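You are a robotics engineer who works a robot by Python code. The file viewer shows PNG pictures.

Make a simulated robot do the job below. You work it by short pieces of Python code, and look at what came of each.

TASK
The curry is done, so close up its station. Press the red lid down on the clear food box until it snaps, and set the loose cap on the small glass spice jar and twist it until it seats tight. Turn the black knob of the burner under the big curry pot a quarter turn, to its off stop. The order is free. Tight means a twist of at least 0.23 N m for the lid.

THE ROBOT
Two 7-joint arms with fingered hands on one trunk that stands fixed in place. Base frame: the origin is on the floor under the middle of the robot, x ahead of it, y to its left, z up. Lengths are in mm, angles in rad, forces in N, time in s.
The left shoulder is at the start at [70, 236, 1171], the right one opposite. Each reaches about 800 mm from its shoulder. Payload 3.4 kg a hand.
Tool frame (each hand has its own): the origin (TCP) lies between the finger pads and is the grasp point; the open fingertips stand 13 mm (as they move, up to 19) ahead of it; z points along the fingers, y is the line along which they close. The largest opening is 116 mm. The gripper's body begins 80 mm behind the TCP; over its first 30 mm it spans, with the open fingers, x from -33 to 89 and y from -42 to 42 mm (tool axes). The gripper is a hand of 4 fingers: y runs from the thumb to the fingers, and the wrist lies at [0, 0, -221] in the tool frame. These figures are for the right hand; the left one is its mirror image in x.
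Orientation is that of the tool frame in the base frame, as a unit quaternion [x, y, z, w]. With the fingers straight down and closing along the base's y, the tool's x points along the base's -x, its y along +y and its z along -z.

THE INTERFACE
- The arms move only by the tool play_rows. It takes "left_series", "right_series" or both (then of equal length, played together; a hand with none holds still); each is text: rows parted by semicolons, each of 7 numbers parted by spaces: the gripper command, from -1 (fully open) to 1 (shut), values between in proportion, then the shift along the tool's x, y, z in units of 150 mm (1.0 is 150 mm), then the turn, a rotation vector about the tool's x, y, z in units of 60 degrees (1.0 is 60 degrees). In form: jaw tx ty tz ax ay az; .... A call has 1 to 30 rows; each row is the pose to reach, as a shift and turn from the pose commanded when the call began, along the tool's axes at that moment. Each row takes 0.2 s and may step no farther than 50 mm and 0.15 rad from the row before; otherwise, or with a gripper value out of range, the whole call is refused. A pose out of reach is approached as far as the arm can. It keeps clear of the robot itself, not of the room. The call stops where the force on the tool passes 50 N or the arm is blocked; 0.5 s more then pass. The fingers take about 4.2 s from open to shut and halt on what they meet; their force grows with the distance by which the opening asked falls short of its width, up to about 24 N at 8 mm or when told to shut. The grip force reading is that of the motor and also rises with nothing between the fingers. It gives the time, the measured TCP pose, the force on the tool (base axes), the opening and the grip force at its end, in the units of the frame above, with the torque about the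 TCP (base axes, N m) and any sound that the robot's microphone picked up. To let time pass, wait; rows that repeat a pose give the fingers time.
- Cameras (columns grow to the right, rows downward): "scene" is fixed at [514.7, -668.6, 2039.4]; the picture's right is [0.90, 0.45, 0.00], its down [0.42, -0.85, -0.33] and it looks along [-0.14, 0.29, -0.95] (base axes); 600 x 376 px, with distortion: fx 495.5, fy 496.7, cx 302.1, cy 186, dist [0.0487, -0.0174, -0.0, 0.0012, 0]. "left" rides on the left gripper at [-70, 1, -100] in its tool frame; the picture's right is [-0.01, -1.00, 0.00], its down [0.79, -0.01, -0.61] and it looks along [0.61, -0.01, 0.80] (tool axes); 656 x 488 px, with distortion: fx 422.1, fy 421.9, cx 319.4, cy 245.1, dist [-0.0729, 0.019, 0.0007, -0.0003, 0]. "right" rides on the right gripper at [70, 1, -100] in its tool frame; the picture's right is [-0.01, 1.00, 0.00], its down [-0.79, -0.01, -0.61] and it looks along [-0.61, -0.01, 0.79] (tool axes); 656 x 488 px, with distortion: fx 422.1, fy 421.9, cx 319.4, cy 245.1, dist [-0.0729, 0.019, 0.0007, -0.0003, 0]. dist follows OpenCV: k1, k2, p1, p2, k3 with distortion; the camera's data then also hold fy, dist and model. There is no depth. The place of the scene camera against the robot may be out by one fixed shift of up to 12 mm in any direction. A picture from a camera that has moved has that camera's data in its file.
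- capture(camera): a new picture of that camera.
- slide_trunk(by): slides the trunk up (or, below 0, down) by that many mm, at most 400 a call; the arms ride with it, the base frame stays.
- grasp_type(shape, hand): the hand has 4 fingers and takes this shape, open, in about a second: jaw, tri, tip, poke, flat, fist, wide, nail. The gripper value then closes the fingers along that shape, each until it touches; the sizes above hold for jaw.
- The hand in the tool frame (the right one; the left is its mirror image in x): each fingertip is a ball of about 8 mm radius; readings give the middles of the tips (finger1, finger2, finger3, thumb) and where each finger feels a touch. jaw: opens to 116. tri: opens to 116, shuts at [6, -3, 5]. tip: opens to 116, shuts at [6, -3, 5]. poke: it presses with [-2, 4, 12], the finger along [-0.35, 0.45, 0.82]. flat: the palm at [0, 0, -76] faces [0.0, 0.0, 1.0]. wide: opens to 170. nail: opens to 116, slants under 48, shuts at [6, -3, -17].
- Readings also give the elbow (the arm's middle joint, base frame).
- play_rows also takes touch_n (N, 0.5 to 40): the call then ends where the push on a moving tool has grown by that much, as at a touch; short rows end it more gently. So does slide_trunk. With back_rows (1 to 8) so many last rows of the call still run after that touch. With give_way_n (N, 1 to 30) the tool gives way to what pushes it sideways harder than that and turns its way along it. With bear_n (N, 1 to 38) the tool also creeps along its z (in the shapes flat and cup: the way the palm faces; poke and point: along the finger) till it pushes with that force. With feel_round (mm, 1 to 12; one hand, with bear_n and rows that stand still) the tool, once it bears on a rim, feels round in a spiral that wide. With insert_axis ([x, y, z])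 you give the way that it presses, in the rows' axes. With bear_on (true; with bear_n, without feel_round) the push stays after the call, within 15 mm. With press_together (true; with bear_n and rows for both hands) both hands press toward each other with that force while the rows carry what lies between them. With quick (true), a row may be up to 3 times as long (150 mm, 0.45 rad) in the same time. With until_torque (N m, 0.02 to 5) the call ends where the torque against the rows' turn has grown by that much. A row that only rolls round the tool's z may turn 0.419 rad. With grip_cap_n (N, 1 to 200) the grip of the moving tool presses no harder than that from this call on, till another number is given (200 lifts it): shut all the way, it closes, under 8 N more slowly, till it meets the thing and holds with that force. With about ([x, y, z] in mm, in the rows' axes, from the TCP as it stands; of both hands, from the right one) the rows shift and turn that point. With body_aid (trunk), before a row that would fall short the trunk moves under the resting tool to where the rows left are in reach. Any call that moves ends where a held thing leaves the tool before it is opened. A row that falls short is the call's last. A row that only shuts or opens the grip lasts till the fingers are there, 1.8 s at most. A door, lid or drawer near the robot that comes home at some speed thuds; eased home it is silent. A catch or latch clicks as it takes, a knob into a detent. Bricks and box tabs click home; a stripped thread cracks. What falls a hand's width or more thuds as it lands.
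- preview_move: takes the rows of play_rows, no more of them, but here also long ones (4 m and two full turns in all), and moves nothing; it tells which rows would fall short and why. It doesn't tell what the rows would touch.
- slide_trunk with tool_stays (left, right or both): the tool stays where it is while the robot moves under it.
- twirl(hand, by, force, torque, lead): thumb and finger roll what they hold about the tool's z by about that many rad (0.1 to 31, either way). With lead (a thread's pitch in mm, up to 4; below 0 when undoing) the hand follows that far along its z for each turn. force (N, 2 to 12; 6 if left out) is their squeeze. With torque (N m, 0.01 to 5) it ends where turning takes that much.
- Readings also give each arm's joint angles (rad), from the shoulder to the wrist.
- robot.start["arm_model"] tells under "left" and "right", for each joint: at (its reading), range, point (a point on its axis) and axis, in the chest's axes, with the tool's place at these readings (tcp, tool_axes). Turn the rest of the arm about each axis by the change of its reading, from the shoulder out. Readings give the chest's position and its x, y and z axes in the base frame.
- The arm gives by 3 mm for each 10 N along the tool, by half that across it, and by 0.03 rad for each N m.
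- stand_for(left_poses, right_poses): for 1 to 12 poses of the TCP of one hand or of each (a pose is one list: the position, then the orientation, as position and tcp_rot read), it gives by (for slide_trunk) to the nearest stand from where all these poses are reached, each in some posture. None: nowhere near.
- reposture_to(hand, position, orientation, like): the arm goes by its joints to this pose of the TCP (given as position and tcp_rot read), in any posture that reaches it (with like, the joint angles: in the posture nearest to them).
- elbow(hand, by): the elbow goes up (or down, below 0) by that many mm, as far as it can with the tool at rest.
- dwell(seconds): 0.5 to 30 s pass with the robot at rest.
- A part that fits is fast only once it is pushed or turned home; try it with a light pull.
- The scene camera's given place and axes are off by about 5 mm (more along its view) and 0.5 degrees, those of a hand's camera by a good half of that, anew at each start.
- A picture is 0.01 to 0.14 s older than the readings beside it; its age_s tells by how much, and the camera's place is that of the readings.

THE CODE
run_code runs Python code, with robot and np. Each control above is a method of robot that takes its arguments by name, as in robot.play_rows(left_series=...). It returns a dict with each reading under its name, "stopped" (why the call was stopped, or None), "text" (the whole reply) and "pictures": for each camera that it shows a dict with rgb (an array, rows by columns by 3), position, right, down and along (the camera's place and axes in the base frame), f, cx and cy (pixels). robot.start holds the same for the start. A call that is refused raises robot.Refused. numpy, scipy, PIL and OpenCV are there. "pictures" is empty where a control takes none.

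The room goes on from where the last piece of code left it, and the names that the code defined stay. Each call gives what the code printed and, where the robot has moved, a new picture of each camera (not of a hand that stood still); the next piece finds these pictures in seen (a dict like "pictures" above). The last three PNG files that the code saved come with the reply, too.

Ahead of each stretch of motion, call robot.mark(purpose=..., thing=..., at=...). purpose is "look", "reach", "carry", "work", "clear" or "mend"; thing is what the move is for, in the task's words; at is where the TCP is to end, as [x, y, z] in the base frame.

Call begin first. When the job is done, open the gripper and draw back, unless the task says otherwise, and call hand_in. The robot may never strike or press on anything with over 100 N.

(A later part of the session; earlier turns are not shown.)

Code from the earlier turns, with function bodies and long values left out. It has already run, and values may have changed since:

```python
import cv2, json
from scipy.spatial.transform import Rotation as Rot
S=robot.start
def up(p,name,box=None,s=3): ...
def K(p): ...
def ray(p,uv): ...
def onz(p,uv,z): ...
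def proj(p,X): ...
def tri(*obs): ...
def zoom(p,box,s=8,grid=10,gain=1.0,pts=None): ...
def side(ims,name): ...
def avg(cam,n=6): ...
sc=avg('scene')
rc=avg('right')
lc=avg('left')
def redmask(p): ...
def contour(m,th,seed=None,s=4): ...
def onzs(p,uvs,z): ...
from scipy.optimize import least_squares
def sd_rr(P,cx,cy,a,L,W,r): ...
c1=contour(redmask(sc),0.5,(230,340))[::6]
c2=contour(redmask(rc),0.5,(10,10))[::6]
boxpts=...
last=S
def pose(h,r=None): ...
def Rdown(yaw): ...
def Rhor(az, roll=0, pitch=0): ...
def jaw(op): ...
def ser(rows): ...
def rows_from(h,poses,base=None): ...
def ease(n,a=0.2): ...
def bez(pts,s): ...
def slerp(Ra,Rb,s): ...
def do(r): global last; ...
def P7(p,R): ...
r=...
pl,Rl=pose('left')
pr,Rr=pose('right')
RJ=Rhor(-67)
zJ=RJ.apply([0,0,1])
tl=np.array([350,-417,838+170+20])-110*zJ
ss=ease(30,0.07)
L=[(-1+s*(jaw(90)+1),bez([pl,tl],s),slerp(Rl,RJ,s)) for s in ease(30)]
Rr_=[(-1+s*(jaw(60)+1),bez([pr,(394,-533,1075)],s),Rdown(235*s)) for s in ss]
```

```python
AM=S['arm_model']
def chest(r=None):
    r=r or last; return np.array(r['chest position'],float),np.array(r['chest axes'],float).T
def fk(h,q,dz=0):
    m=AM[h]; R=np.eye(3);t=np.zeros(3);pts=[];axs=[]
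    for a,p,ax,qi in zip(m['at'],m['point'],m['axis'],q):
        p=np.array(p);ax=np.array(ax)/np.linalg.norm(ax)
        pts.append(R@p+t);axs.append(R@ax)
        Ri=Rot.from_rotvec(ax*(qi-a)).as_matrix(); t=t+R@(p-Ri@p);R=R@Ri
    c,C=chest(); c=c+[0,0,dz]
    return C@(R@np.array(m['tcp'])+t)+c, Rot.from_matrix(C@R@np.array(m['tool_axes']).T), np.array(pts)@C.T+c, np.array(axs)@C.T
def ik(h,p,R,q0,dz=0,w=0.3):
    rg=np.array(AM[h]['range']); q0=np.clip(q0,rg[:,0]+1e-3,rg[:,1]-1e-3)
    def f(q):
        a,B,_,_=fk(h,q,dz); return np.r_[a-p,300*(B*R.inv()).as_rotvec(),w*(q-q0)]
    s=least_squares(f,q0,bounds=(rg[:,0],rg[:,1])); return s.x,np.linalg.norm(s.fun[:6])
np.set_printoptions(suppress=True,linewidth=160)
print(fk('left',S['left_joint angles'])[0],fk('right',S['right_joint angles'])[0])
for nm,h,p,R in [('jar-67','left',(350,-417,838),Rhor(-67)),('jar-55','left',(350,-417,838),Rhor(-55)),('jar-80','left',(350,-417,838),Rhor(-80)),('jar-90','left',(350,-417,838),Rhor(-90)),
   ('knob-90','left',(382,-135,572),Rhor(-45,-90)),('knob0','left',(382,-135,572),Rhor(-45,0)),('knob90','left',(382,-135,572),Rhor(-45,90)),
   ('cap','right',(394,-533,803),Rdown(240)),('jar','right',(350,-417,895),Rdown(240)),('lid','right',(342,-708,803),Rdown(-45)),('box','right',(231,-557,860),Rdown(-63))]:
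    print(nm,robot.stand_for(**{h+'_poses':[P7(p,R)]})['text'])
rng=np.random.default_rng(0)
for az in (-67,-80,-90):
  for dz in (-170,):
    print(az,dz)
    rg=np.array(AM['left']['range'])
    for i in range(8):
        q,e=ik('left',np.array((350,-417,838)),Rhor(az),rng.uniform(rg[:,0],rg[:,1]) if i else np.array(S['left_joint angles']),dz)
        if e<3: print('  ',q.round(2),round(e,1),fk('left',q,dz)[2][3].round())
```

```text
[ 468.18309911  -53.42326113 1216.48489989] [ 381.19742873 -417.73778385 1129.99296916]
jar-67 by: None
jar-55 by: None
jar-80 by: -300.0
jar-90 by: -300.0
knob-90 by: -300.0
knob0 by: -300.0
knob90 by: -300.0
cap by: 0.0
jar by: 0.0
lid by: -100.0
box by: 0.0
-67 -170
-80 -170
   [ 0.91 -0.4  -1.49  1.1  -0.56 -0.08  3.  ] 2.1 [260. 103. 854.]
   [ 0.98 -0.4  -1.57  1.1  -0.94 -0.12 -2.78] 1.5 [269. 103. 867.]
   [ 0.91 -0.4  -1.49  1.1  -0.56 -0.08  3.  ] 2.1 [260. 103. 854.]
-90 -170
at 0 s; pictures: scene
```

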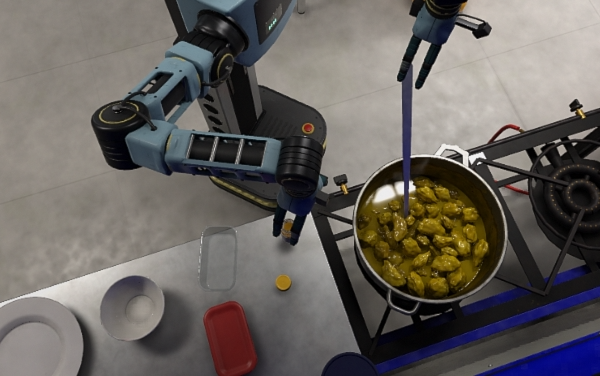

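```python
def ikm(h,p,R,q0,dz,j2=None):
    rg=np.array(AM[h]['range']); q0=np.clip(q0,rg[:,0]+1e-3,rg[:,1]-1e-3)
    def f(q):
        a,B,_,_=fk(h,q,dz); return np.r_[a-p,300*(B*R.inv()).as_rotvec(),0.05*(q-q0),3*(q[1]-0.5)]
    s=least_squares(f,q0,bounds=(rg[:,0],rg[:,1])); return s.x,np.linalg.norm(s.fun[:6])
for dz in (-170,-230,-300,-350):
  for az in (-75,-85,-95):
    for pitch in (0,15,30):
        q,e=ik('left',np.array((350,-417,840)),Rhor(az,0,pitch),np.array([1.4,-.3,-1.5,1,-1.5,.3,-2.2]),dz)
        print(dz,az,pitch,q.round(2),round(e,1),fk('left',q,dz)[2][3].round())
```

```text
-170 -75 0 [ 0.98 -0.4  -1.6   1.15 -0.71 -0.26 -3.  ] 3.4 [269. 103. 867.]
-170 -75 15 [ 1.14 -0.4  -1.57  1.24 -2.82  0.42 -0.71] 8.5 [287. 103. 900.]
-170 -75 30 [ 1.34 -0.4  -1.57  1.26 -2.34  0.61 -0.95] 27.9 [303. 103. 945.]
-170 -85 0 [ 1.02 -0.4  -1.58  1.05 -2.35 -0.07 -1.33] 1.9 [274. 103. 875.]
-170 -85 15 [ 1.19 -0.4  -1.57  1.13 -2.15  0.25 -1.37] 4.9 [293. 103. 912.]
-170 -85 30 [ 1.37 -0.4  -1.57  1.17 -1.94  0.51 -1.38] 24.0 [304. 103. 952.]
-170 -95 0 [ 0.91 -0.4  -1.35  0.99 -0.91  0.34 -3.  ] 14.5 [263. 104. 857.]
-170 -95 15 [ 1.23 -0.4  -1.57  1.02 -1.12  0.3  -2.39] 11.1 [296. 103. 921.]
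-170 -95 30 [ 1.38 -0.4  -1.57  1.08 -1.47  0.5  -1.9 ] 27.9 [305. 103. 956.]
-230 -75 0 [ 1.25 -0.4  -1.65  1.25 -0.42 -0.37 -3.  ] 2.4 [297. 103. 863.]
-230 -75 15 [ 1.38 -0.4  -1.57  1.29 -2.68  0.47 -0.61] 8.5 [305. 103. 894.]
-230 -75 30 [ 1.59 -0.4  -1.57  1.28 -2.13  0.6  -0.89] 28.0 [309. 103. 945.]
-230 -85 0 [ 1.34 -0.4  -1.7   1.15 -1.11 -0.15 -2.21] 0.0 [303. 104. 881.]
-230 -85 15 [ 1.41 -0.4  -1.57  1.18 -2.09  0.28 -1.21] 3.2 [306. 103. 901.]
-230 -85 30 [ 1.59 -0.4  -1.57  1.19 -1.75  0.51 -1.35] 23.6 [309. 103. 945.]
-230 -95 0 [ 1.15 -0.4  -1.45  1.03 -0.62  0.26 -3.  ] 5.2 [290. 103. 845.]
-230 -95 15 [ 1.42 -0.4  -1.57  1.07 -1.09  0.3  -2.23] 8.1 [307. 103. 905.]
-230 -95 30 [ 1.59 -0.4  -1.57  1.1  -1.3   0.51 -1.87] 27.1 [309. 103. 944.]
-300 -75 0 [ 1.52 -0.4  -1.63  1.31 -0.16 -0.41 -3.  ] 2.3 [309. 103. 858.]
-300 -75 15 [ 1.68 -0.4  -1.57  1.3  -2.45  0.45 -0.53] 8.6 [308. 103. 898.]
-300 -75 30 [ 1.88 -0.4  -1.57  1.25 -1.81  0.56 -0.93] 28.0 [298. 103. 944.]
-300 -85 0 [ 1.24 -0.4  -1.38  1.22 -2.33  0.19 -1.22] 0.0 [298. 104. 797.]
-300 -85 15 [ 1.67 -0.4  -1.57  1.19 -1.85  0.28 -1.18] 3.0 [308. 103. 895.]
-300 -85 30 [ 1.85 -0.4  -1.57  1.16 -1.44  0.5  -1.41] 24.4 [300. 103. 936.]
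-300 -95 0 [ 1.42 -0.4  -1.52  1.06 -0.31  0.2  -3.  ] 1.0 [307. 103. 837.]
-300 -95 15 [ 1.66 -0.4  -1.57  1.07 -0.91  0.32 -2.17] 7.7 [309. 103. 891.]
-300 -95 30 [ 1.82 -0.4  -1.57  1.07 -1.04  0.54 -1.9 ] 28.6 [302. 103. 929.]
-350 -75 0 [ 1.71 -0.4  -1.61  1.32  0.02 -0.4  -3.  ] 2.0 [307. 103. 852.]
-350 -75 15 [ 1.89 -0.4  -1.57  1.27 -2.22  0.41 -0.54] 8.4 [297. 103. 897.]
-350 -75 30 [ 2.06 -0.4  -1.57  1.19 -1.55  0.54 -1.03] 28.7 [281. 103. 933.]
-350 -85 0 [ 1.42 -0.4  -1.38  1.22 -2.31  0.21 -1.06] 0.0 [308. 104. 791.]
-350 -85 15 [ 1.85 -0.4  -1.57  1.16 -1.57  0.27 -1.28] 3.8 [300. 103. 888.]
-350 -85 30 [ 2.01 -0.4  -1.57  1.11 -1.2   0.52 -1.5 ] 26.5 [287. 103. 923.]
-350 -95 0 [ 1.61 -0.4  -1.55  1.07 -0.11  0.19 -3.  ] 0.7 [309. 103. 831.]
-350 -95 15 [ 1.82 -0.4  -1.57  1.05 -0.73  0.35 -2.19] 9.3 [302. 103. 880.]
-350 -95 30 [ 1.97 -0.4  -1.57  1.03 -0.86  0.57 -1.95] 31.7 [291. 103. 913.]
at 0 s; pictures: none, as the robot has not moved
```

```python
for dz in (-200,-250,-300):
  for pitch in (0,5):
    RJ=Rhor(-86,0,pitch); zJ=RJ.apply([0,0,1]); J=np.array([350,-417,840-dz])
    tl=J-90*zJ+[0,0,15]
    L=[(-1,bez([pl,tl],s),slerp(Rl,RJ,s)) for s in np.linspace(0,1,13)[1:]]
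    L+=[(-1,J+d*zJ,RJ) for d in (-30,0,4,8,12,-80)]
    RK=Rhor(-45,-90); zK=RK.apply([0,0,1]); Kn=np.array([382,-135,572-dz])
    L+=[(-1,bez([J-80*zJ,(300,-130,840-dz),Kn-70*zK],s),slerp(RJ,RK,s)) for s in np.linspace(0,1,9)[1:]]
    L+=[(-1,Kn,RK),(-1,Kn,Rhor(-45,-45)),(-1,Kn,Rhor(-45,10))]
    print(dz,pitch,robot.preview_move(left_series=rows_from('left',L))['text'].split('\n')[0])
```

```text
-200 0 left hand would fall short: row 14, 15, 16, 17 (row 14: the arm would meet the robot's body; short by 6.0 mm and 0.0 rad; another posture of the arm reaches the last pose; with body_aid the robot looks for a place from which the rows are in reach)
-200 5 left hand would fall short: row 15, 16, 17 (row 15: the arm would meet the robot's body; short by 5.0 mm and 0.0 rad; another posture of the arm reaches the last pose; with body_aid the robot looks for a place from which the rows are in reach)
-250 0 left hand would fall short: row 16, 17 (row 16: the arm would meet the robot's body; short by 6.0 mm and 0.0 rad; another posture of the arm reaches the last pose; with body_aid the robot looks for a place from which the rows are in reach)
-250 5 left hand would fall short: row 17 (row 17: joint 2 at its end (1 is at the shoulder); short by 5.0 mm and 0.0 rad; another posture of the arm reaches the last pose; with body_aid the robot looks for a place from which the rows are in reach)
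-300 0 left hand would fall short: row 17 (row 17: joint 2 at its end (1 is at the shoulder); short by 5.0 mm and 0.0 rad; another posture of the arm reaches the last pose; with body_aid the robot looks for a place from which the rows are in reach)
-300 5 left hand would fall short: row 17 (row 17: joint 2 at its end (1 is at the shoulder); short by 4.0 mm and 0.0 rad; another posture of the arm reaches the last pose; with body_aid the robot looks for a place from which the rows are in reach)
at 0 s; pictures: scene
```

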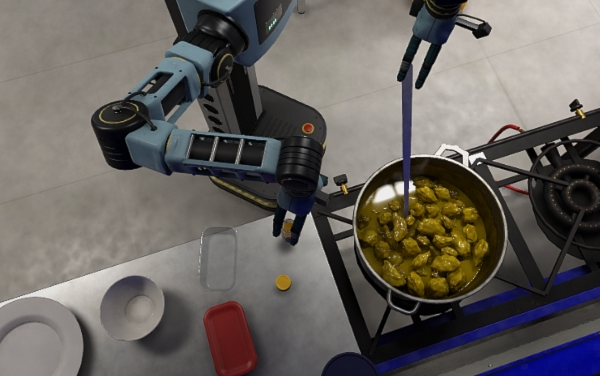

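```python
RJ=Rhor(-86,0,3); zJ=RJ.apply([0,0,1]); J=np.array([350,-417,1140])
tl=J-90*zJ+[0,0,40]
L=[(-1,bez([pl,tl],s),slerp(Rl,RJ,s)) for s in ease(30)]
Rr_=[(-1,bez([pr,(392,-520,1100),(394,-533,980)],s),Rdown(235*s)) for s in ease(30,0.07)]
ls,rs=rows_from('left',L),rows_from('right',Rr_)
pv=robot.preview_move(left_series=ls,right_series=rs)['text'];print(pv)
if 'fall short' not in pv:
    robot.mark(purpose='reach',thing='loose cap',at=[394,-533,980])
    r=do(robot.play_rows(left_series=ls,right_series=rs))
```

```text
every row is in reach
left fingertips at the last pose, as now bent (base frame): [[409.0, -327.0, 1204.0], [409.0, -325.0, 1166.0], [277.0, -334.0, 1166.0], [278.0, -336.0, 1204.0]]
right fingertips at the last pose, as now bent (base frame): [[457.0, -555.0, 976.0], [435.0, -586.0, 976.0], [327.0, -510.0, 976.0], [349.0, -479.0, 976.0]]
time_s: 7.8
left_position: [343.4, -326.1, 1186.6]
left_tcp_rot: [0.495, 0.53, -0.471, 0.502]
left_wrist_force: [0.5, -0.4, -0.5]
left_ft_torque: [0.01, 0.0, -0.03]
left_opening: 115.9
left_finger_force: 0.0
left_shape: jaw
left_fingertips: [[-19.2, 66.0, 4.5], [19.5, 65.6, 4.8], [18.8, -65.7, 5.1], [-18.6, -65.4, 5.0]]
left_joint angles: [1.559, -0.024, -1.478, 1.696, -2.564, 0.258, -0.583]
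left_elbow: [343.2, 200.5, 1171.2]
right_position: [392.6, -533.0, 980.7]
right_tcp_rot: [0.888, 0.46, -0.001, 0.0]
right_wrist_force: [0.2, -0.2, 0.2]
right_ft_torque: [-0.01, 0.02, -0.02]
right_opening: 115.9
right_finger_force: 0.1
right_shape: jaw
right_fingertips: [[18.6, 64.9, 5.0], [-18.7, 66.3, 5.0], [-19.3, -65.8, 5.2], [18.8, -65.7, 5.2]]
right_joint angles: [-0.075, 1.422, 0.307, 1.637, -1.71, 1.812, -2.505]
right_elbow: [95.7, -507.3, 1136.9]
left joints allow a turn about the tool's z of: [2.793, -2.269]
right joints allow a turn about the tool's z of: [5.585, -0.349]
trunk travel left (down, up): [-677.0, 263.0]
chest position: [1.5, -2.6, 1170.4]
chest axes: [[1.0, 0.0, -0.0022], [0.0, 1.0, 0.0023], [0.0022, -0.0023, 1.0]]
at 8 s; pictures: scene, right, left
```

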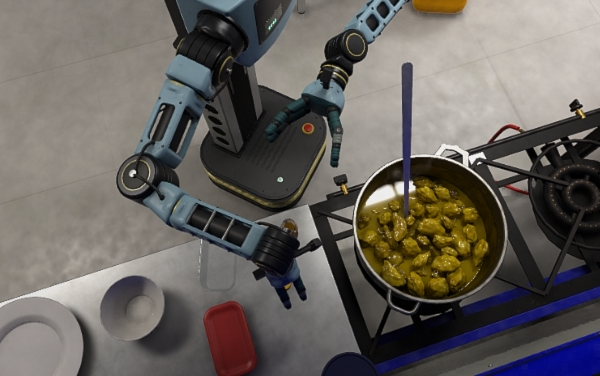

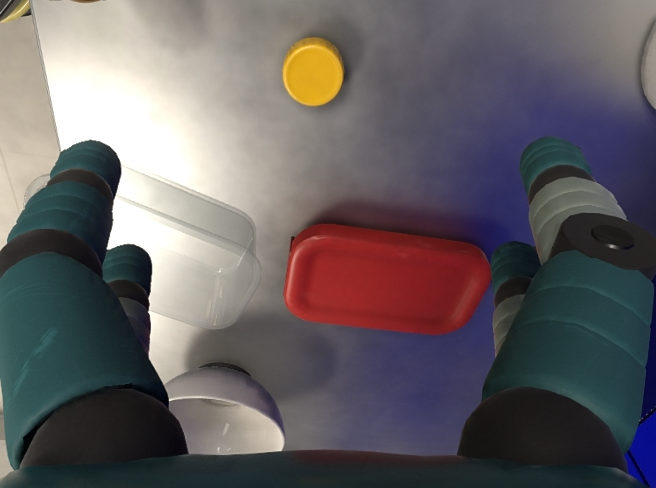

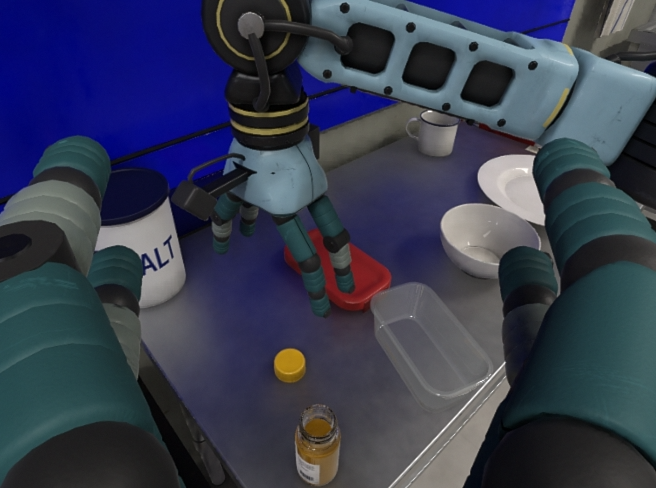

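```python
s1,r1,l1=avg('scene'),avg('right'),avg('left')
side([zoom(r1,(270,25,360,115),7),zoom(l1,(265,340,350,488),7,gain=1.4),zoom(s1,(270,205,315,250),10,gain=1.4)],'a.png')
zoom(l1,(275,220,505,420),6,gain=1.5).save('b.png')
zoom(r1,(15,150,505,345),4,gain=0.8).save('c.png')
```

```text
at 8 s; pictures: a.png, b.png, c.png
```

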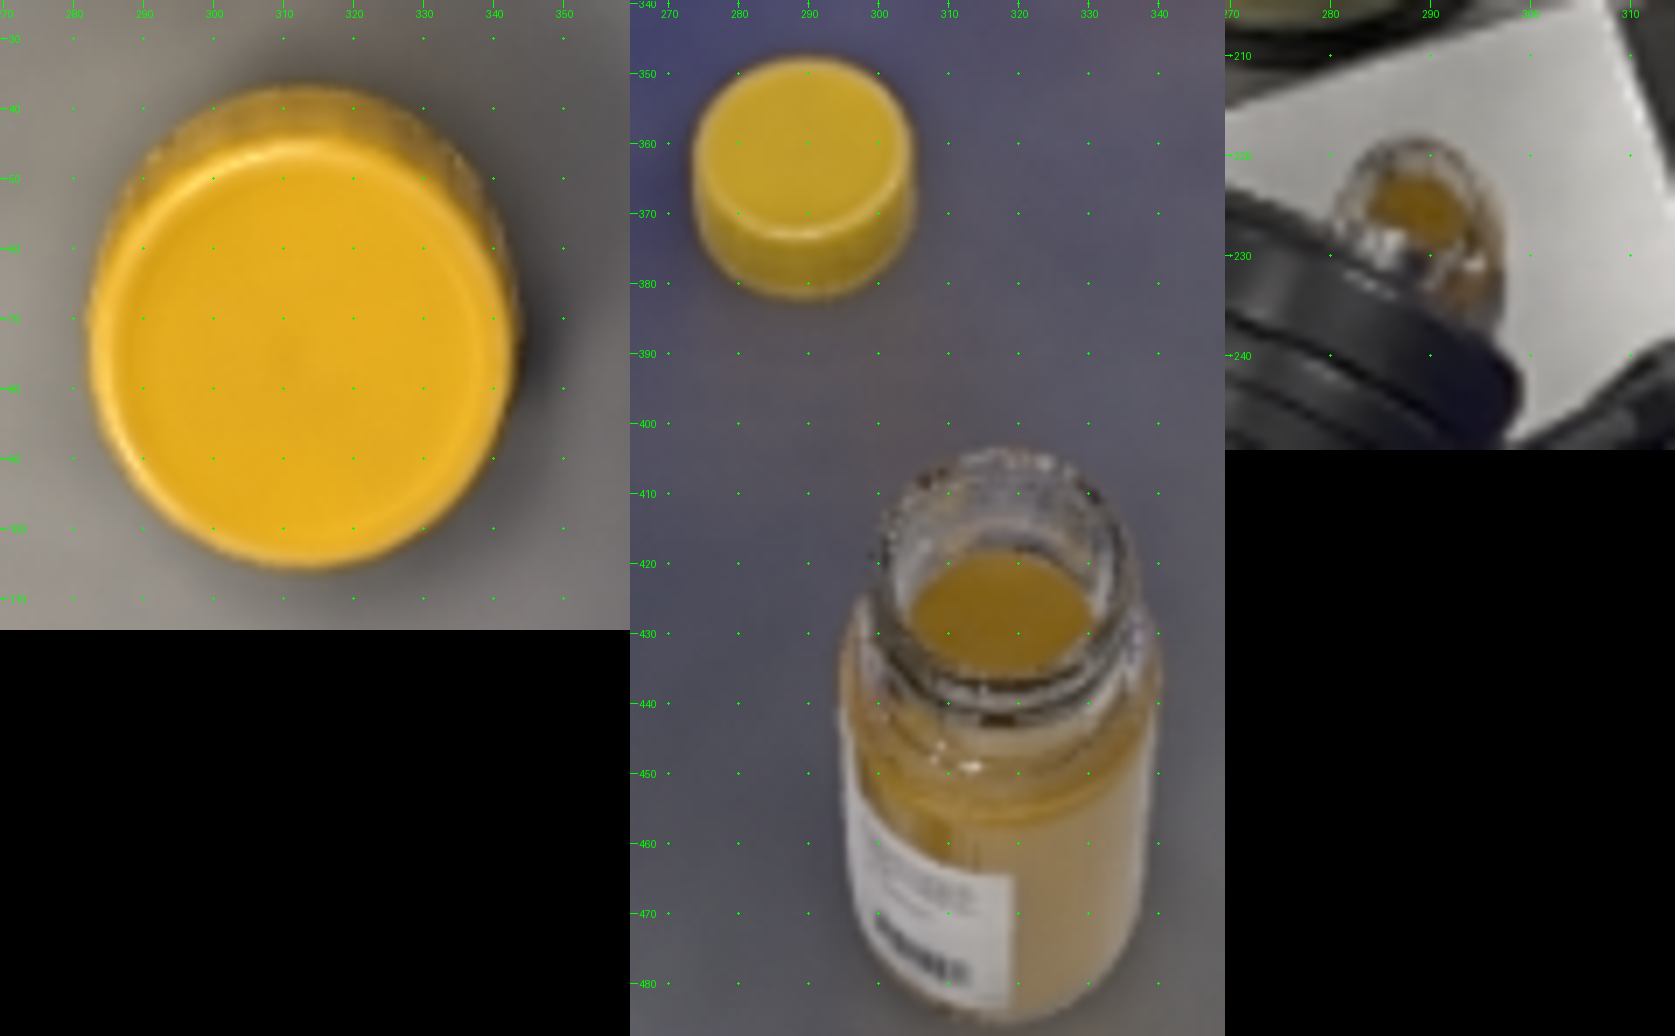

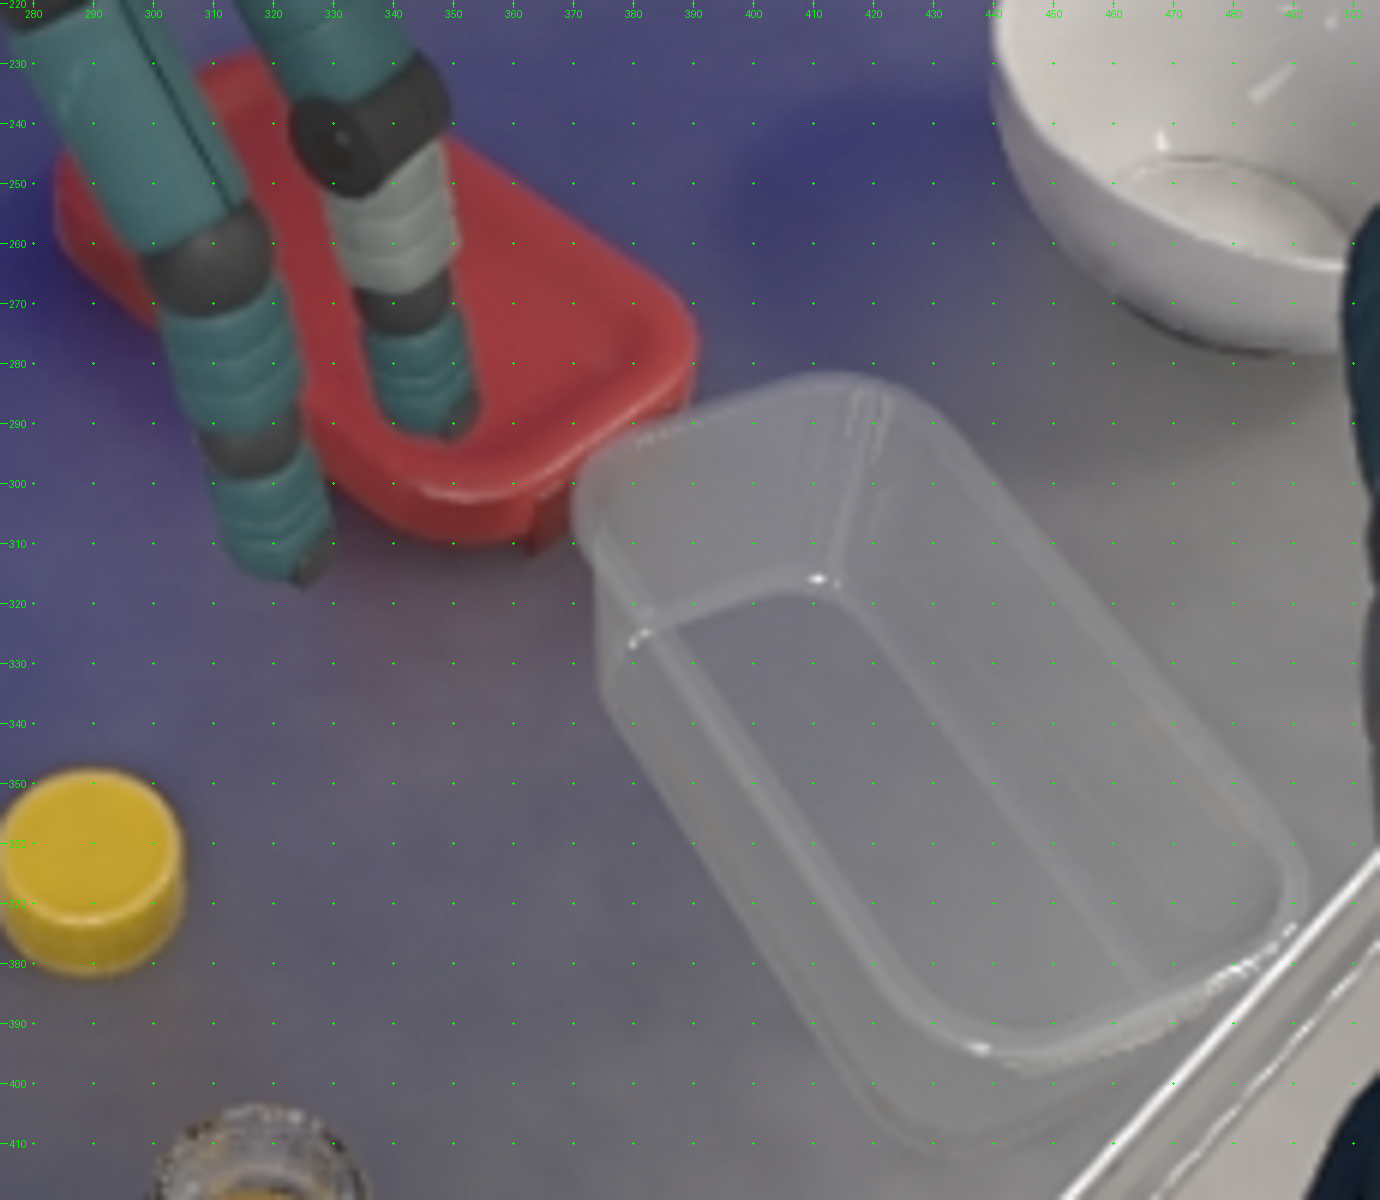

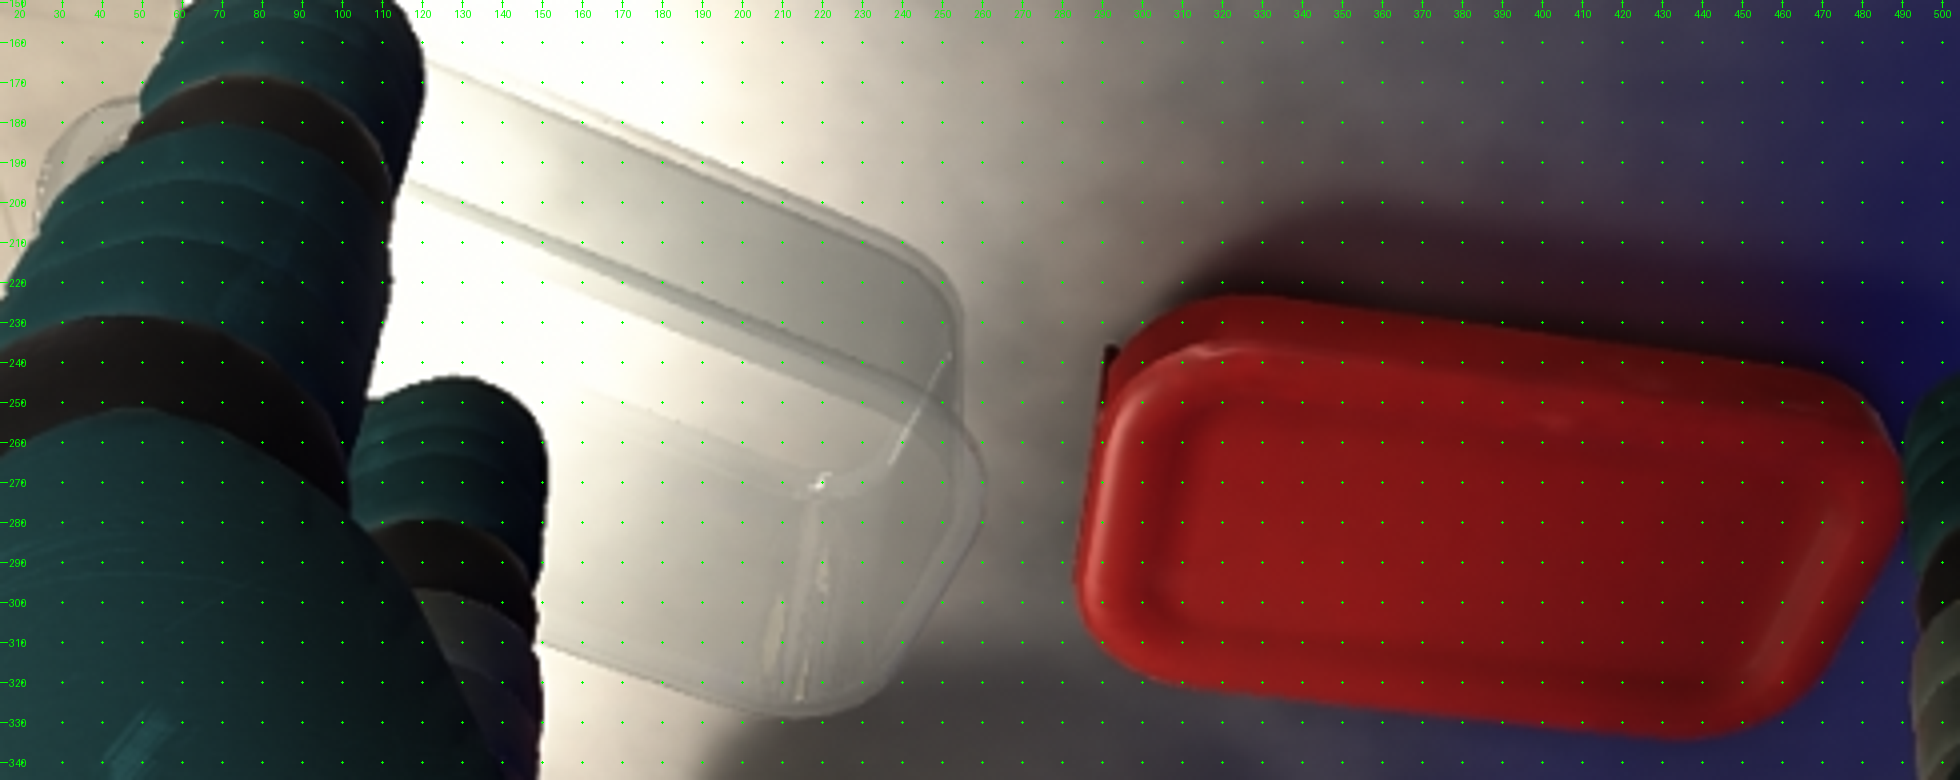

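```python
print('cap',tri((rc,(198,39)),(r1,(312.5,75)),(l1,(289.2,360.7)),(sc,(282.7,281.7))))
print('cap RR',tri((rc,(198,39)),(r1,(312.5,75))))
print('cap RL',tri((l1,(289.2,360.7)),(r1,(312.5,75))))
print('jar',tri((l1,(317.7,421)),(lc,(638.3,157.3)),(s1,(288.5,224.5))))
print('jar LL',tri((l1,(317.7,421)),(lc,(638.3,157.3))))
for z in (785,790,795):
    print(z,'cap foot',onz(l1,(289.5,382),z).round(1),onz(r1,(313,36.7),z).round(1),'jar foot',onz(l1,(318,485.5),z).round(1))
for z in (800,805,810):
    print(z,'cap top',onzs(r1,[(282,74),(343,74),(312.5,106),(312.5,75)],z).round(1).tolist())
print(onzs(l1,[(294.3,437),(340.3,437)],860),onzs(l1,[(300,421),(335.5,421),(317.7,421)],890))
bl=[(370,303),(372,296),(380,291.5),(400,284),(414,281.3),(426,284.5),(440,297),(460,321),(480,345),(490,360),(492,369),(488,378),(470,389),(455,395.5),(445,396.5),(430,393),(420,384.5),(400,355),(380,323.5)]
br=[(23,203),(26,188),(35,177.5),(48,173.5),(120,194.5),(160,209.5),(200,226),(240,243.5),(255,256),(261,273),(257,288),(246,306),(232,324),(212,329),(190,324),(152,311)]
def fb(x): return np.r_[sd_rr(onzs(l1,bl,x[6]),*x[:6]),sd_rr(onzs(r1,br,x[6]),*x[:6]),0.3*sd_rr(onzs(sc,boxpts,x[6]),*x[:6])]
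f=least_squares(fb,[230,-557,-1.1,160,90,25,850]);print(f.x.round(3),f.fun.round(1))
for p,pts in ((l1,bl),(r1,br)):
    g=least_squares(lambda x:sd_rr(onzs(p,pts,f.x[6]),*x),f.x[:6]);print(g.x.round(3),g.fun.std())
```

```text
cap (array([ 391.3, -532.2,  812.7]), [3.1, 3.5, 2.0, 3.6])
cap RR (array([ 390.7, -527.8,  827.3]), [1.6, 1.6])
cap RL (array([ 388.7, -531.7,  814.5]), [0.6, 0.6])
jar (array([ 349. , -416.5,  892.5]), [2.4, 1.8, 4.1])
jar LL (array([ 346.9, -416.7,  892.5]), [0.4, 0.4])
785 cap foot [ 388.4 -519.6  785. ] [ 397.7 -518.7  785. ] jar foot [ 344.  -398.4  785. ]
790 cap foot [ 387.9 -516.5  790. ] [ 398.4 -518.   790. ] jar foot [ 344.  -396.6  790. ]
795 cap foot [ 387.4 -513.5  795. ] [ 399.  -517.3  795. ] jar foot [ 343.9 -394.8  795. ]
800 cap top [[370.0, -523.1, 800.0], [402.0, -546.1, 800.0], [373.5, -551.6, 800.0], [385.6, -535.1, 800.0]]
805 cap top [[371.2, -522.2, 805.0], [402.6, -544.8, 805.0], [374.5, -550.3, 805.0], [386.5, -534.1, 805.0]]
810 cap top [[372.3, -521.4, 810.0], [403.1, -543.6, 810.0], [375.6, -548.9, 810.0], [387.3, -533.0, 810.0]]
[[ 368.80326725 -414.72243177  860.        ]
 [ 324.56619321 -417.88223354  860.        ]] [[ 362.88097895 -416.36104229  890.        ]
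 [ 330.39361353 -418.69615753  890.        ]
 [ 346.69333752 -417.54474468  890.        ]]
[ 224.256 -554.675   -1.112  163.552   94.631   29.505  856.216] [-1.   0.3 -1.   0.9  1.6  1.2  1.   0.9  0.8 -0.3  0.2 -0.2  1.2  1.2  0.3  0.3 -0.8 -0.6 -1.4  0.  -0.   0.2 -0.   0.4  1.3  1.   0.  -0.5 -1.2 -0.7 -0.8
 -0.1  0.3 -0.6 -0.6 -3.  -3.  -1.6  0.7  1.2  1.3  1.6  0.9  0.9 -2.7 -2.5 -2.9 -3.2 -0.   2.2 -0.6]
[ 223.537 -554.967   -1.121  165.126   94.482   30.344] 0.5843722575251745
[ 224.419 -554.259   -1.114  162.76    94.983   29.753] 0.4604535675938458
at 8 s; pictures: none, as the robot has not moved
```

```python
print(tri((s1,(402,65)),(lc,(186,112))),tri((s1,(412,65)),(lc,(162,86))),tri((s1,(407,62.5)),(lc,(167,104))))
for z in (960,986,1010): print(onzs(lc,[(161,93),(170,108),(185,113)],z).round())
print(fk('left',last['left_joint angles'])[2].round())
zoom(s1,(300,0,440,120),7).save('a.png')
```

```text
(array([429. ,  44.5, 990.6]), [5.6, 5.6]) (array([449. ,  60.8, 984.2]), [7.2, 7.2]) (array([436.4,  57.3, 990.7]), [6.7, 6.7])
[[430.  77. 960.]
 [417.  72. 960.]
 [412.  59. 960.]]
[[438.  67. 986.]
 [426.  62. 986.]
 [422.  51. 986.]]
[[ 445.   58. 1010.]
 [ 434.   54. 1010.]
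 [ 430.   43. 1010.]]
[[  69.  169. 1171.]
 [  69.  236. 1171.]
 [ 151.  234. 1170.]
 [ 342.  201. 1170.]
 [ 356.  101. 1179.]
 [ 325. -102. 1198.]
 [ 329. -157. 1196.]]
at 8 s; pictures: a.png
```

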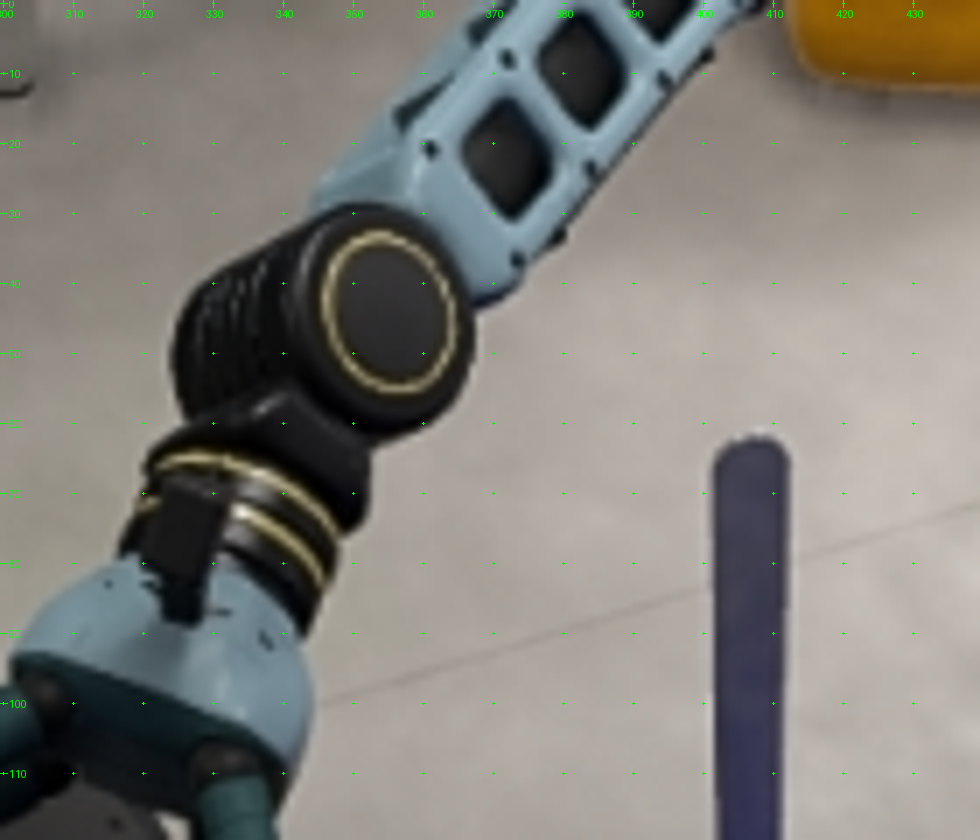

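```python
robot.mark(purpose='reach',thing='small glass spice jar',at=[343,-326,886])
r=do(robot.slide_trunk(by=-300,tool_stays='right'))
```

```text
time_s: 13.2
left_position: [342.1, -324.1, 885.6]
left_tcp_rot: [0.494, 0.53, -0.471, 0.502]
left_wrist_force: [0.1, 0.7, -0.4]
left_ft_torque: [0.03, 0.0, -0.01]
left_opening: 115.9
left_finger_force: 0.1
left_shape: jaw
left_fingertips: [[-19.2, 66.0, 4.5], [19.5, 65.6, 4.8], [18.8, -65.7, 5.1], [-18.6, -65.4, 5.0]]
left_joint angles: [1.55, -0.028, -1.471, 1.693, -2.541, 0.262, -0.614]
left_elbow: [344.3, 200.1, 867.3]
right_position: [392.6, -532.7, 981.2]
right_tcp_rot: [0.886, 0.463, -0.003, 0.002]
right_wrist_force: [0.5, 0.4, -0.4]
right_ft_torque: [-0.02, 0.02, 0.0]
right_opening: 115.9
right_finger_force: 0.1
right_shape: jaw
right_fingertips: [[18.6, 64.9, 5.0], [-18.7, 66.3, 5.0], [-19.3, -65.8, 5.2], [18.8, -65.7, 5.2]]
right_joint angles: [-0.244, 2.361, 0.311, 0.869, -0.937, 2.012, -2.862]
right_elbow: [143.2, -422.0, 1058.2]
trunk travel left (down, up): [-377.0, 563.0]
chest position: [2.1, -0.7, 870.5]
chest axes: [[1.0, 0.0, -0.0024], [0.0, 1.0, 0.0018], [0.0024, -0.0018, 1.0]]
at 13 s; pictures: scene, left
```

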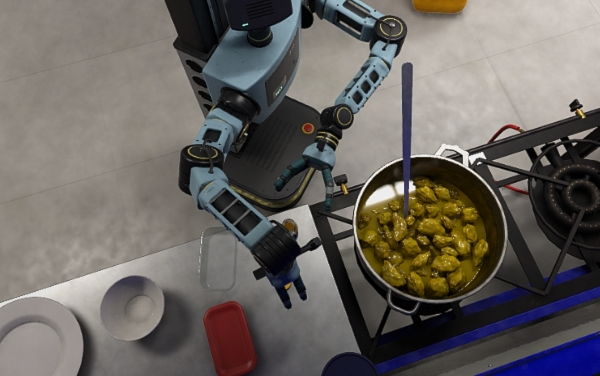

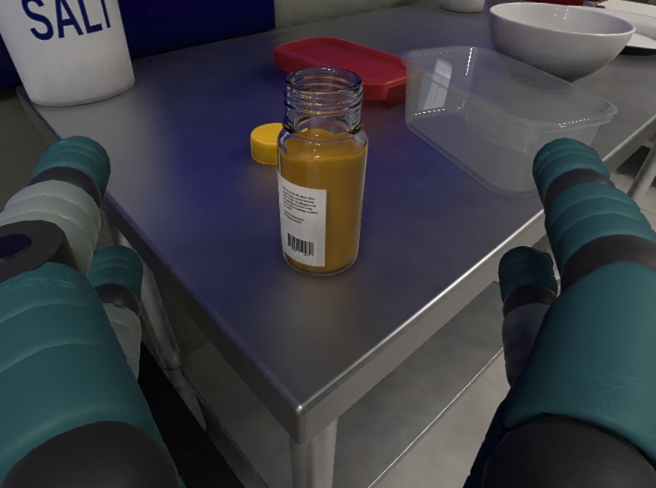

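```python
s2,r2,l2=avg('scene'),avg('right'),avg('left')
zoom(l2,(240,55,380,285),5,gain=1.6).save('a.png')
zoom(l2,(265,25,630,205),5,gain=1.6).save('b.png')
def circ(c,r,n=48):
    t=np.linspace(0,2*np.pi,n,endpoint=False); return np.c_[c[0]+r*np.cos(t),c[1]+r*np.sin(t),np.full(n,c[2])]
print(tri((l1,(317.7,421)),(lc,(638.3,157.3)),(l2,(324,81))))
```

```text
(array([ 347.4, -414. ,  897.3]), [0.9, 1.7, 1.1])
at 13 s; pictures: a.png, b.png
```

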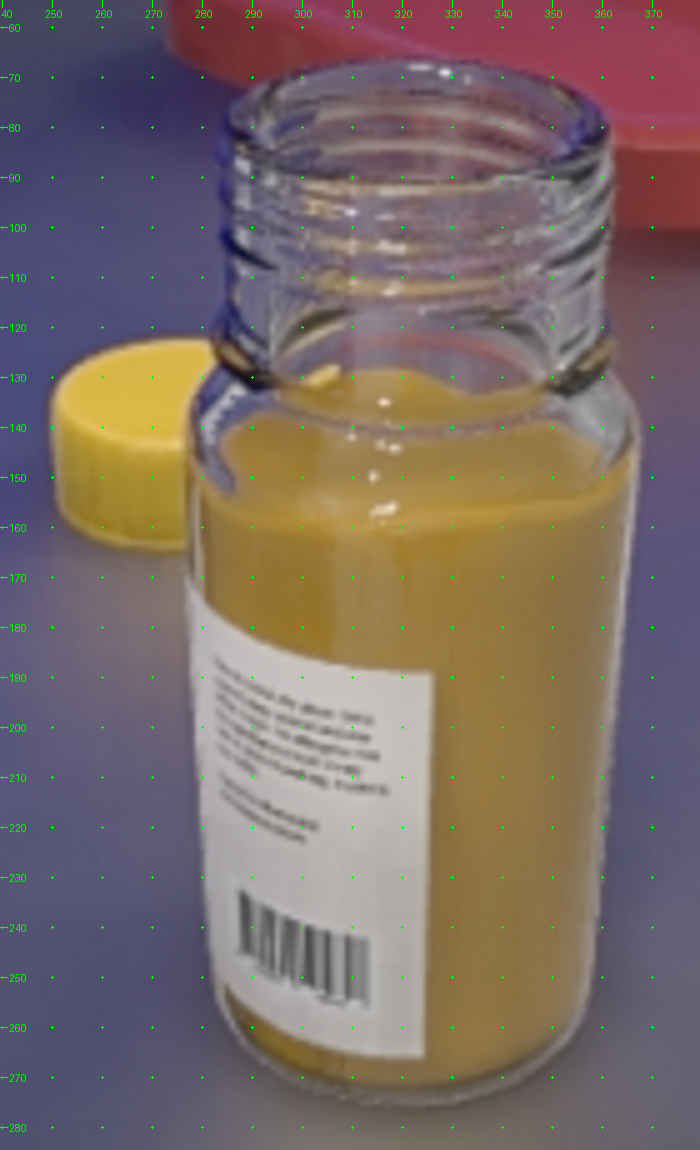

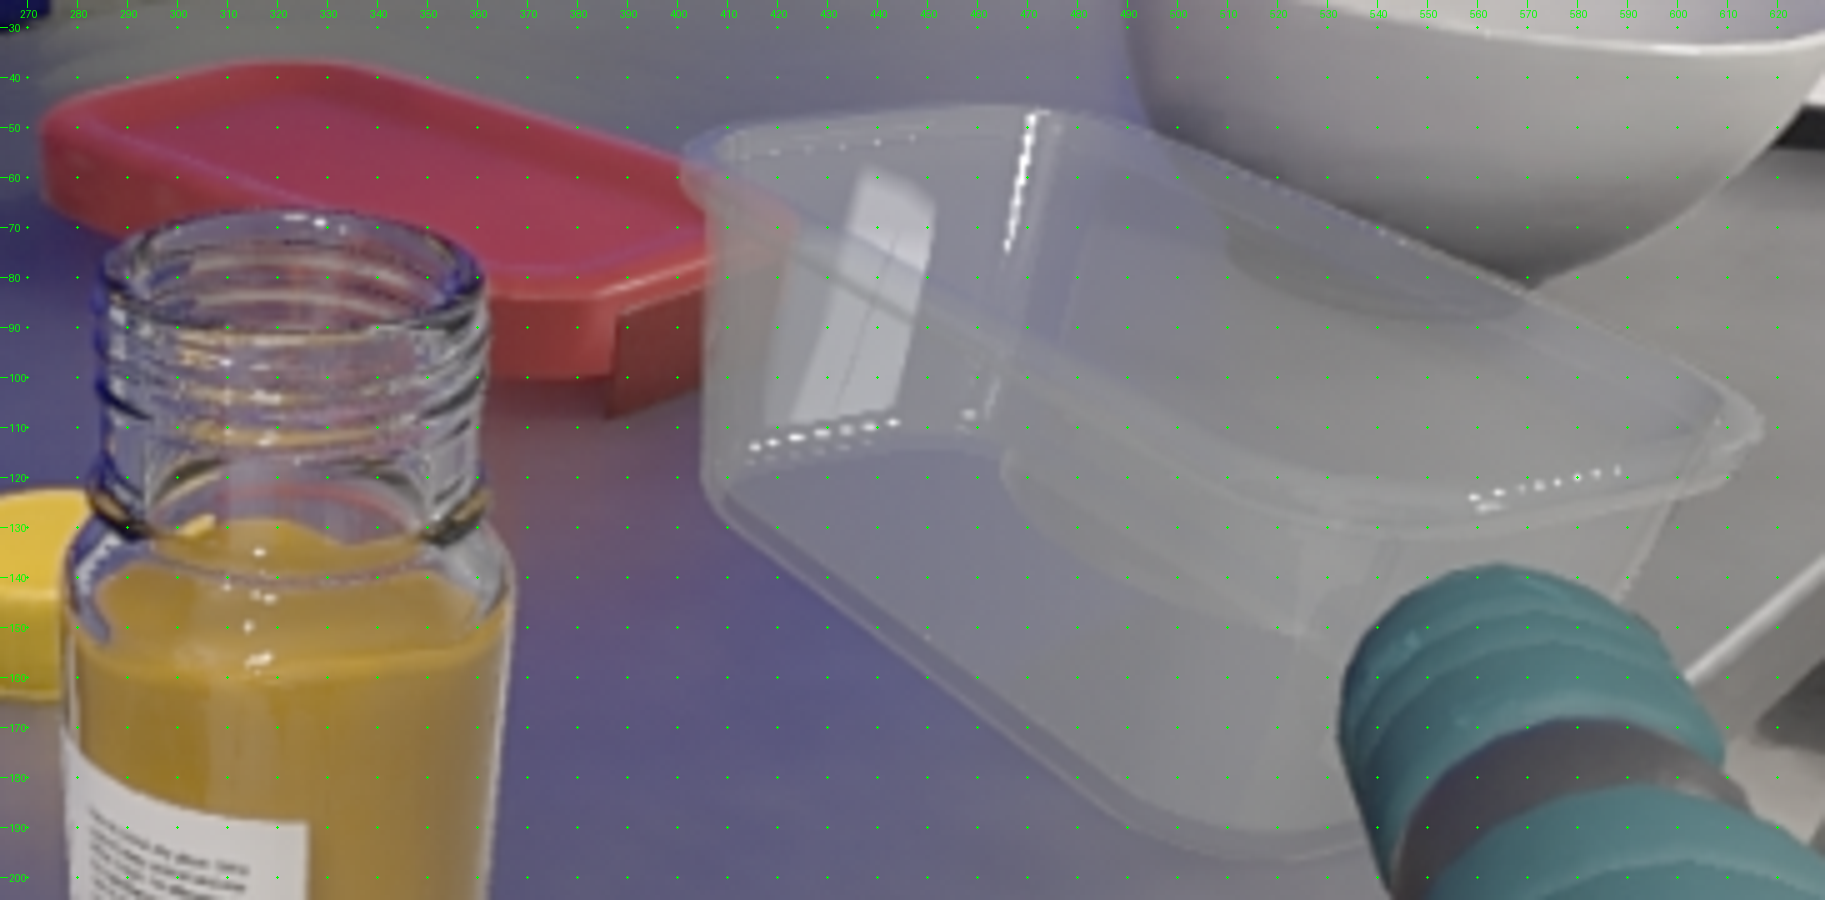

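```python
def ony(p,uv,y):
    o,d=ray(p,uv); return o+d*(y-o[1])/d[1]
print('jar mouth',tri((l1,(317.7,420)),(l2,(323.8,79))))
print('jar foot',tri((l1,(318,485.5)),(l2,(321,275.5))))
print('label corner',tri((l1,(319.3,464.5)),(l2,(326,189))),tri((l1,(318.7,483.5)),(l2,(324.5,266))))
for uv in [(277.5,150),(367,150),(282,245),(358.5,245),(285,80),(362,80),(283,125),(362,125)]: print(uv,ony(l2,uv,-414).round(1))
print('cap top',tri((l1,(289.2,360.7)),(l2,(277,132.7))),tri((l1,(289.2,360.7)),(l2,(277,132.7)),(r1,(312.5,75))))
print('cap foot',ony(l2,(276,164.5),-512),ony(l2,(276,143.5),-512), ony(l2,(250,136),-530))
print('tab bottom',tri((l2,(385.7,108.5)),(l1,(362.5,312.5)),(r1,(291,235.5))))
print('tab top',tri((l2,(387.8,88)),(l1,(363.3,302.5))))
print(r1['position'],r2['position'])
for p in (r1,r2):
    a=np.asarray(p['rgb'],float); m=(a[...,0]-a[...,2])/(a.sum(2)/3+10)
    c=contour(m,0.6,(312,75)); print(c.min(0),c.max(0))
```

```text
jar mouth (array([ 346.7, -413.8,  899.4]), [0.2, 0.2])
jar foot (array([ 344.7, -392.7,  801.1]), [0.9, 0.9])
label corner (array([ 343.5, -391.6,  857.1]), [0.4, 0.4]) (array([ 343.4, -391.9,  808.9]), [0.3, 0.3])
(277.5, 150) [ 369. -414.  864.]
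(367, 150) [ 325.6 -414.   866. ]
(282, 245) [ 369.6 -414.   803.1]
(358.5, 245) [ 325.5 -414.   806. ]
(285, 80) [ 364.  -414.   898.3]
(362, 80) [ 330.4 -414.   899.4]
(283, 125) [ 365.8 -414.   877.1]
(362, 125) [ 328.9 -414.   878.6]
cap top (array([ 388.5, -528.8,  818.3]), [0.2, 0.2]) (array([ 388.7, -530.9,  816.8]), [1.0, 0.4, 0.7])
cap foot [ 387.61916368 -512.          799.9395171 ] [ 386.67527274 -512.          817.62469749] [ 410.0151521  -530.          814.12912856]
tab bottom (array([ 296.7, -627.3,  801.7]), [1.0, 0.2, 0.8])
tab top (array([ 297.2, -629.2,  820.7]), [0.3, 0.3])
[ 434.8 -476.  1080.8] [ 434.2 -473.4 1081. ]
[282.125  36.875] [344.125 105.875]
[281.125  36.125] [343.125 105.125]
at 13 s; pictures: none, as the robot has not moved
```

```python
pl,Rl=pose('left');pr,Rr=pose('right')
RJ=Rhor(-86,0,1.5); zJ=RJ.apply([0,0,1]); J=np.array([347,-413,841.5])
n=14
L=[(-1+s*(jaw(66)+1),bez([pl,J-50*zJ+[0,0,3],J],s),slerp(Rl,RJ,s)) for s in ease(n,.3)]
Rr_=[(-1+min(1,s*1.1)*(jaw(50)+1),bez([pr,(388.5,-530.5,900),(388.5,-530.5,826)],s),slerp(Rr,Rdown(233),s)) for s in ease(n,.3)]
ls,rs=rows_from('left',L),rows_from('right',Rr_)
pv=robot.preview_move(left_series=ls,right_series=rs)['text'];print(pv)
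if 'fall short' not in pv:
    robot.mark(purpose='reach',thing='loose cap and small glass spice jar',at=[388.5,-530.5,826])
    r=do(robot.play_rows(left_series=ls,right_series=rs))
```

```text
every row is in reach
left fingertips at the last pose, as now bent (base frame): [[414.0, -415.0, 861.0], [414.0, -414.0, 823.0], [283.0, -424.0, 823.0], [283.0, -425.0, 861.0]]
right fingertips at the last pose, as now bent (base frame): [[453.0, -555.0, 821.0], [430.0, -585.0, 821.0], [325.0, -505.0, 820.0], [348.0, -475.0, 821.0]]
time_s: 16.7
left_position: [347.2, -415.5, 841.1]
left_tcp_rot: [0.49, 0.524, -0.474, 0.51]
left_wrist_force: [0.7, -0.3, -0.8]
left_ft_torque: [-0.02, 0.02, -0.01]
left_opening: 65.7
left_finger_force: 0.1
left_shape: jaw
left_fingertips: [[-18.7, 39.4, 5.0], [18.9, 40.9, 4.4], [18.3, -40.7, 4.4], [-18.7, -40.8, 5.9]]
left_joint angles: [1.403, -0.363, -1.497, 1.257, -2.553, 0.147, -0.785]
left_elbow: [311.7, 112.8, 830.5]
right_position: [390.6, -530.7, 826.1]
right_tcp_rot: [0.894, 0.447, 0.003, -0.002]
right_wrist_force: [-0.1, -0.5, -0.3]
right_ft_torque: [0.02, 0.01, -0.05]
right_opening: 49.7
right_finger_force: 0.0
right_shape: jaw
right_fingertips: [[18.5, 33.1, 5.2], [-19.6, 32.5, 4.9], [-18.9, -33.1, 5.0], [18.2, -32.8, 4.2]]
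right_joint angles: [0.059, 2.014, 0.058, 1.47, -1.134, 1.719, -2.566]
right_elbow: [93.5, -481.6, 989.2]
left joints allow a turn about the tool's z of: [2.618, -0.698]
right joints allow a turn about the tool's z of: [5.76, -0.349]
trunk travel left (down, up): [-377.0, 563.0]
chest position: [0.8, -1.5, 871.2]
chest axes: [[1.0, 0.0, -0.0021], [0.0, 1.0, 0.0026], [0.0021, -0.0026, 1.0]]
at 17 s; pictures: scene, right, left
```

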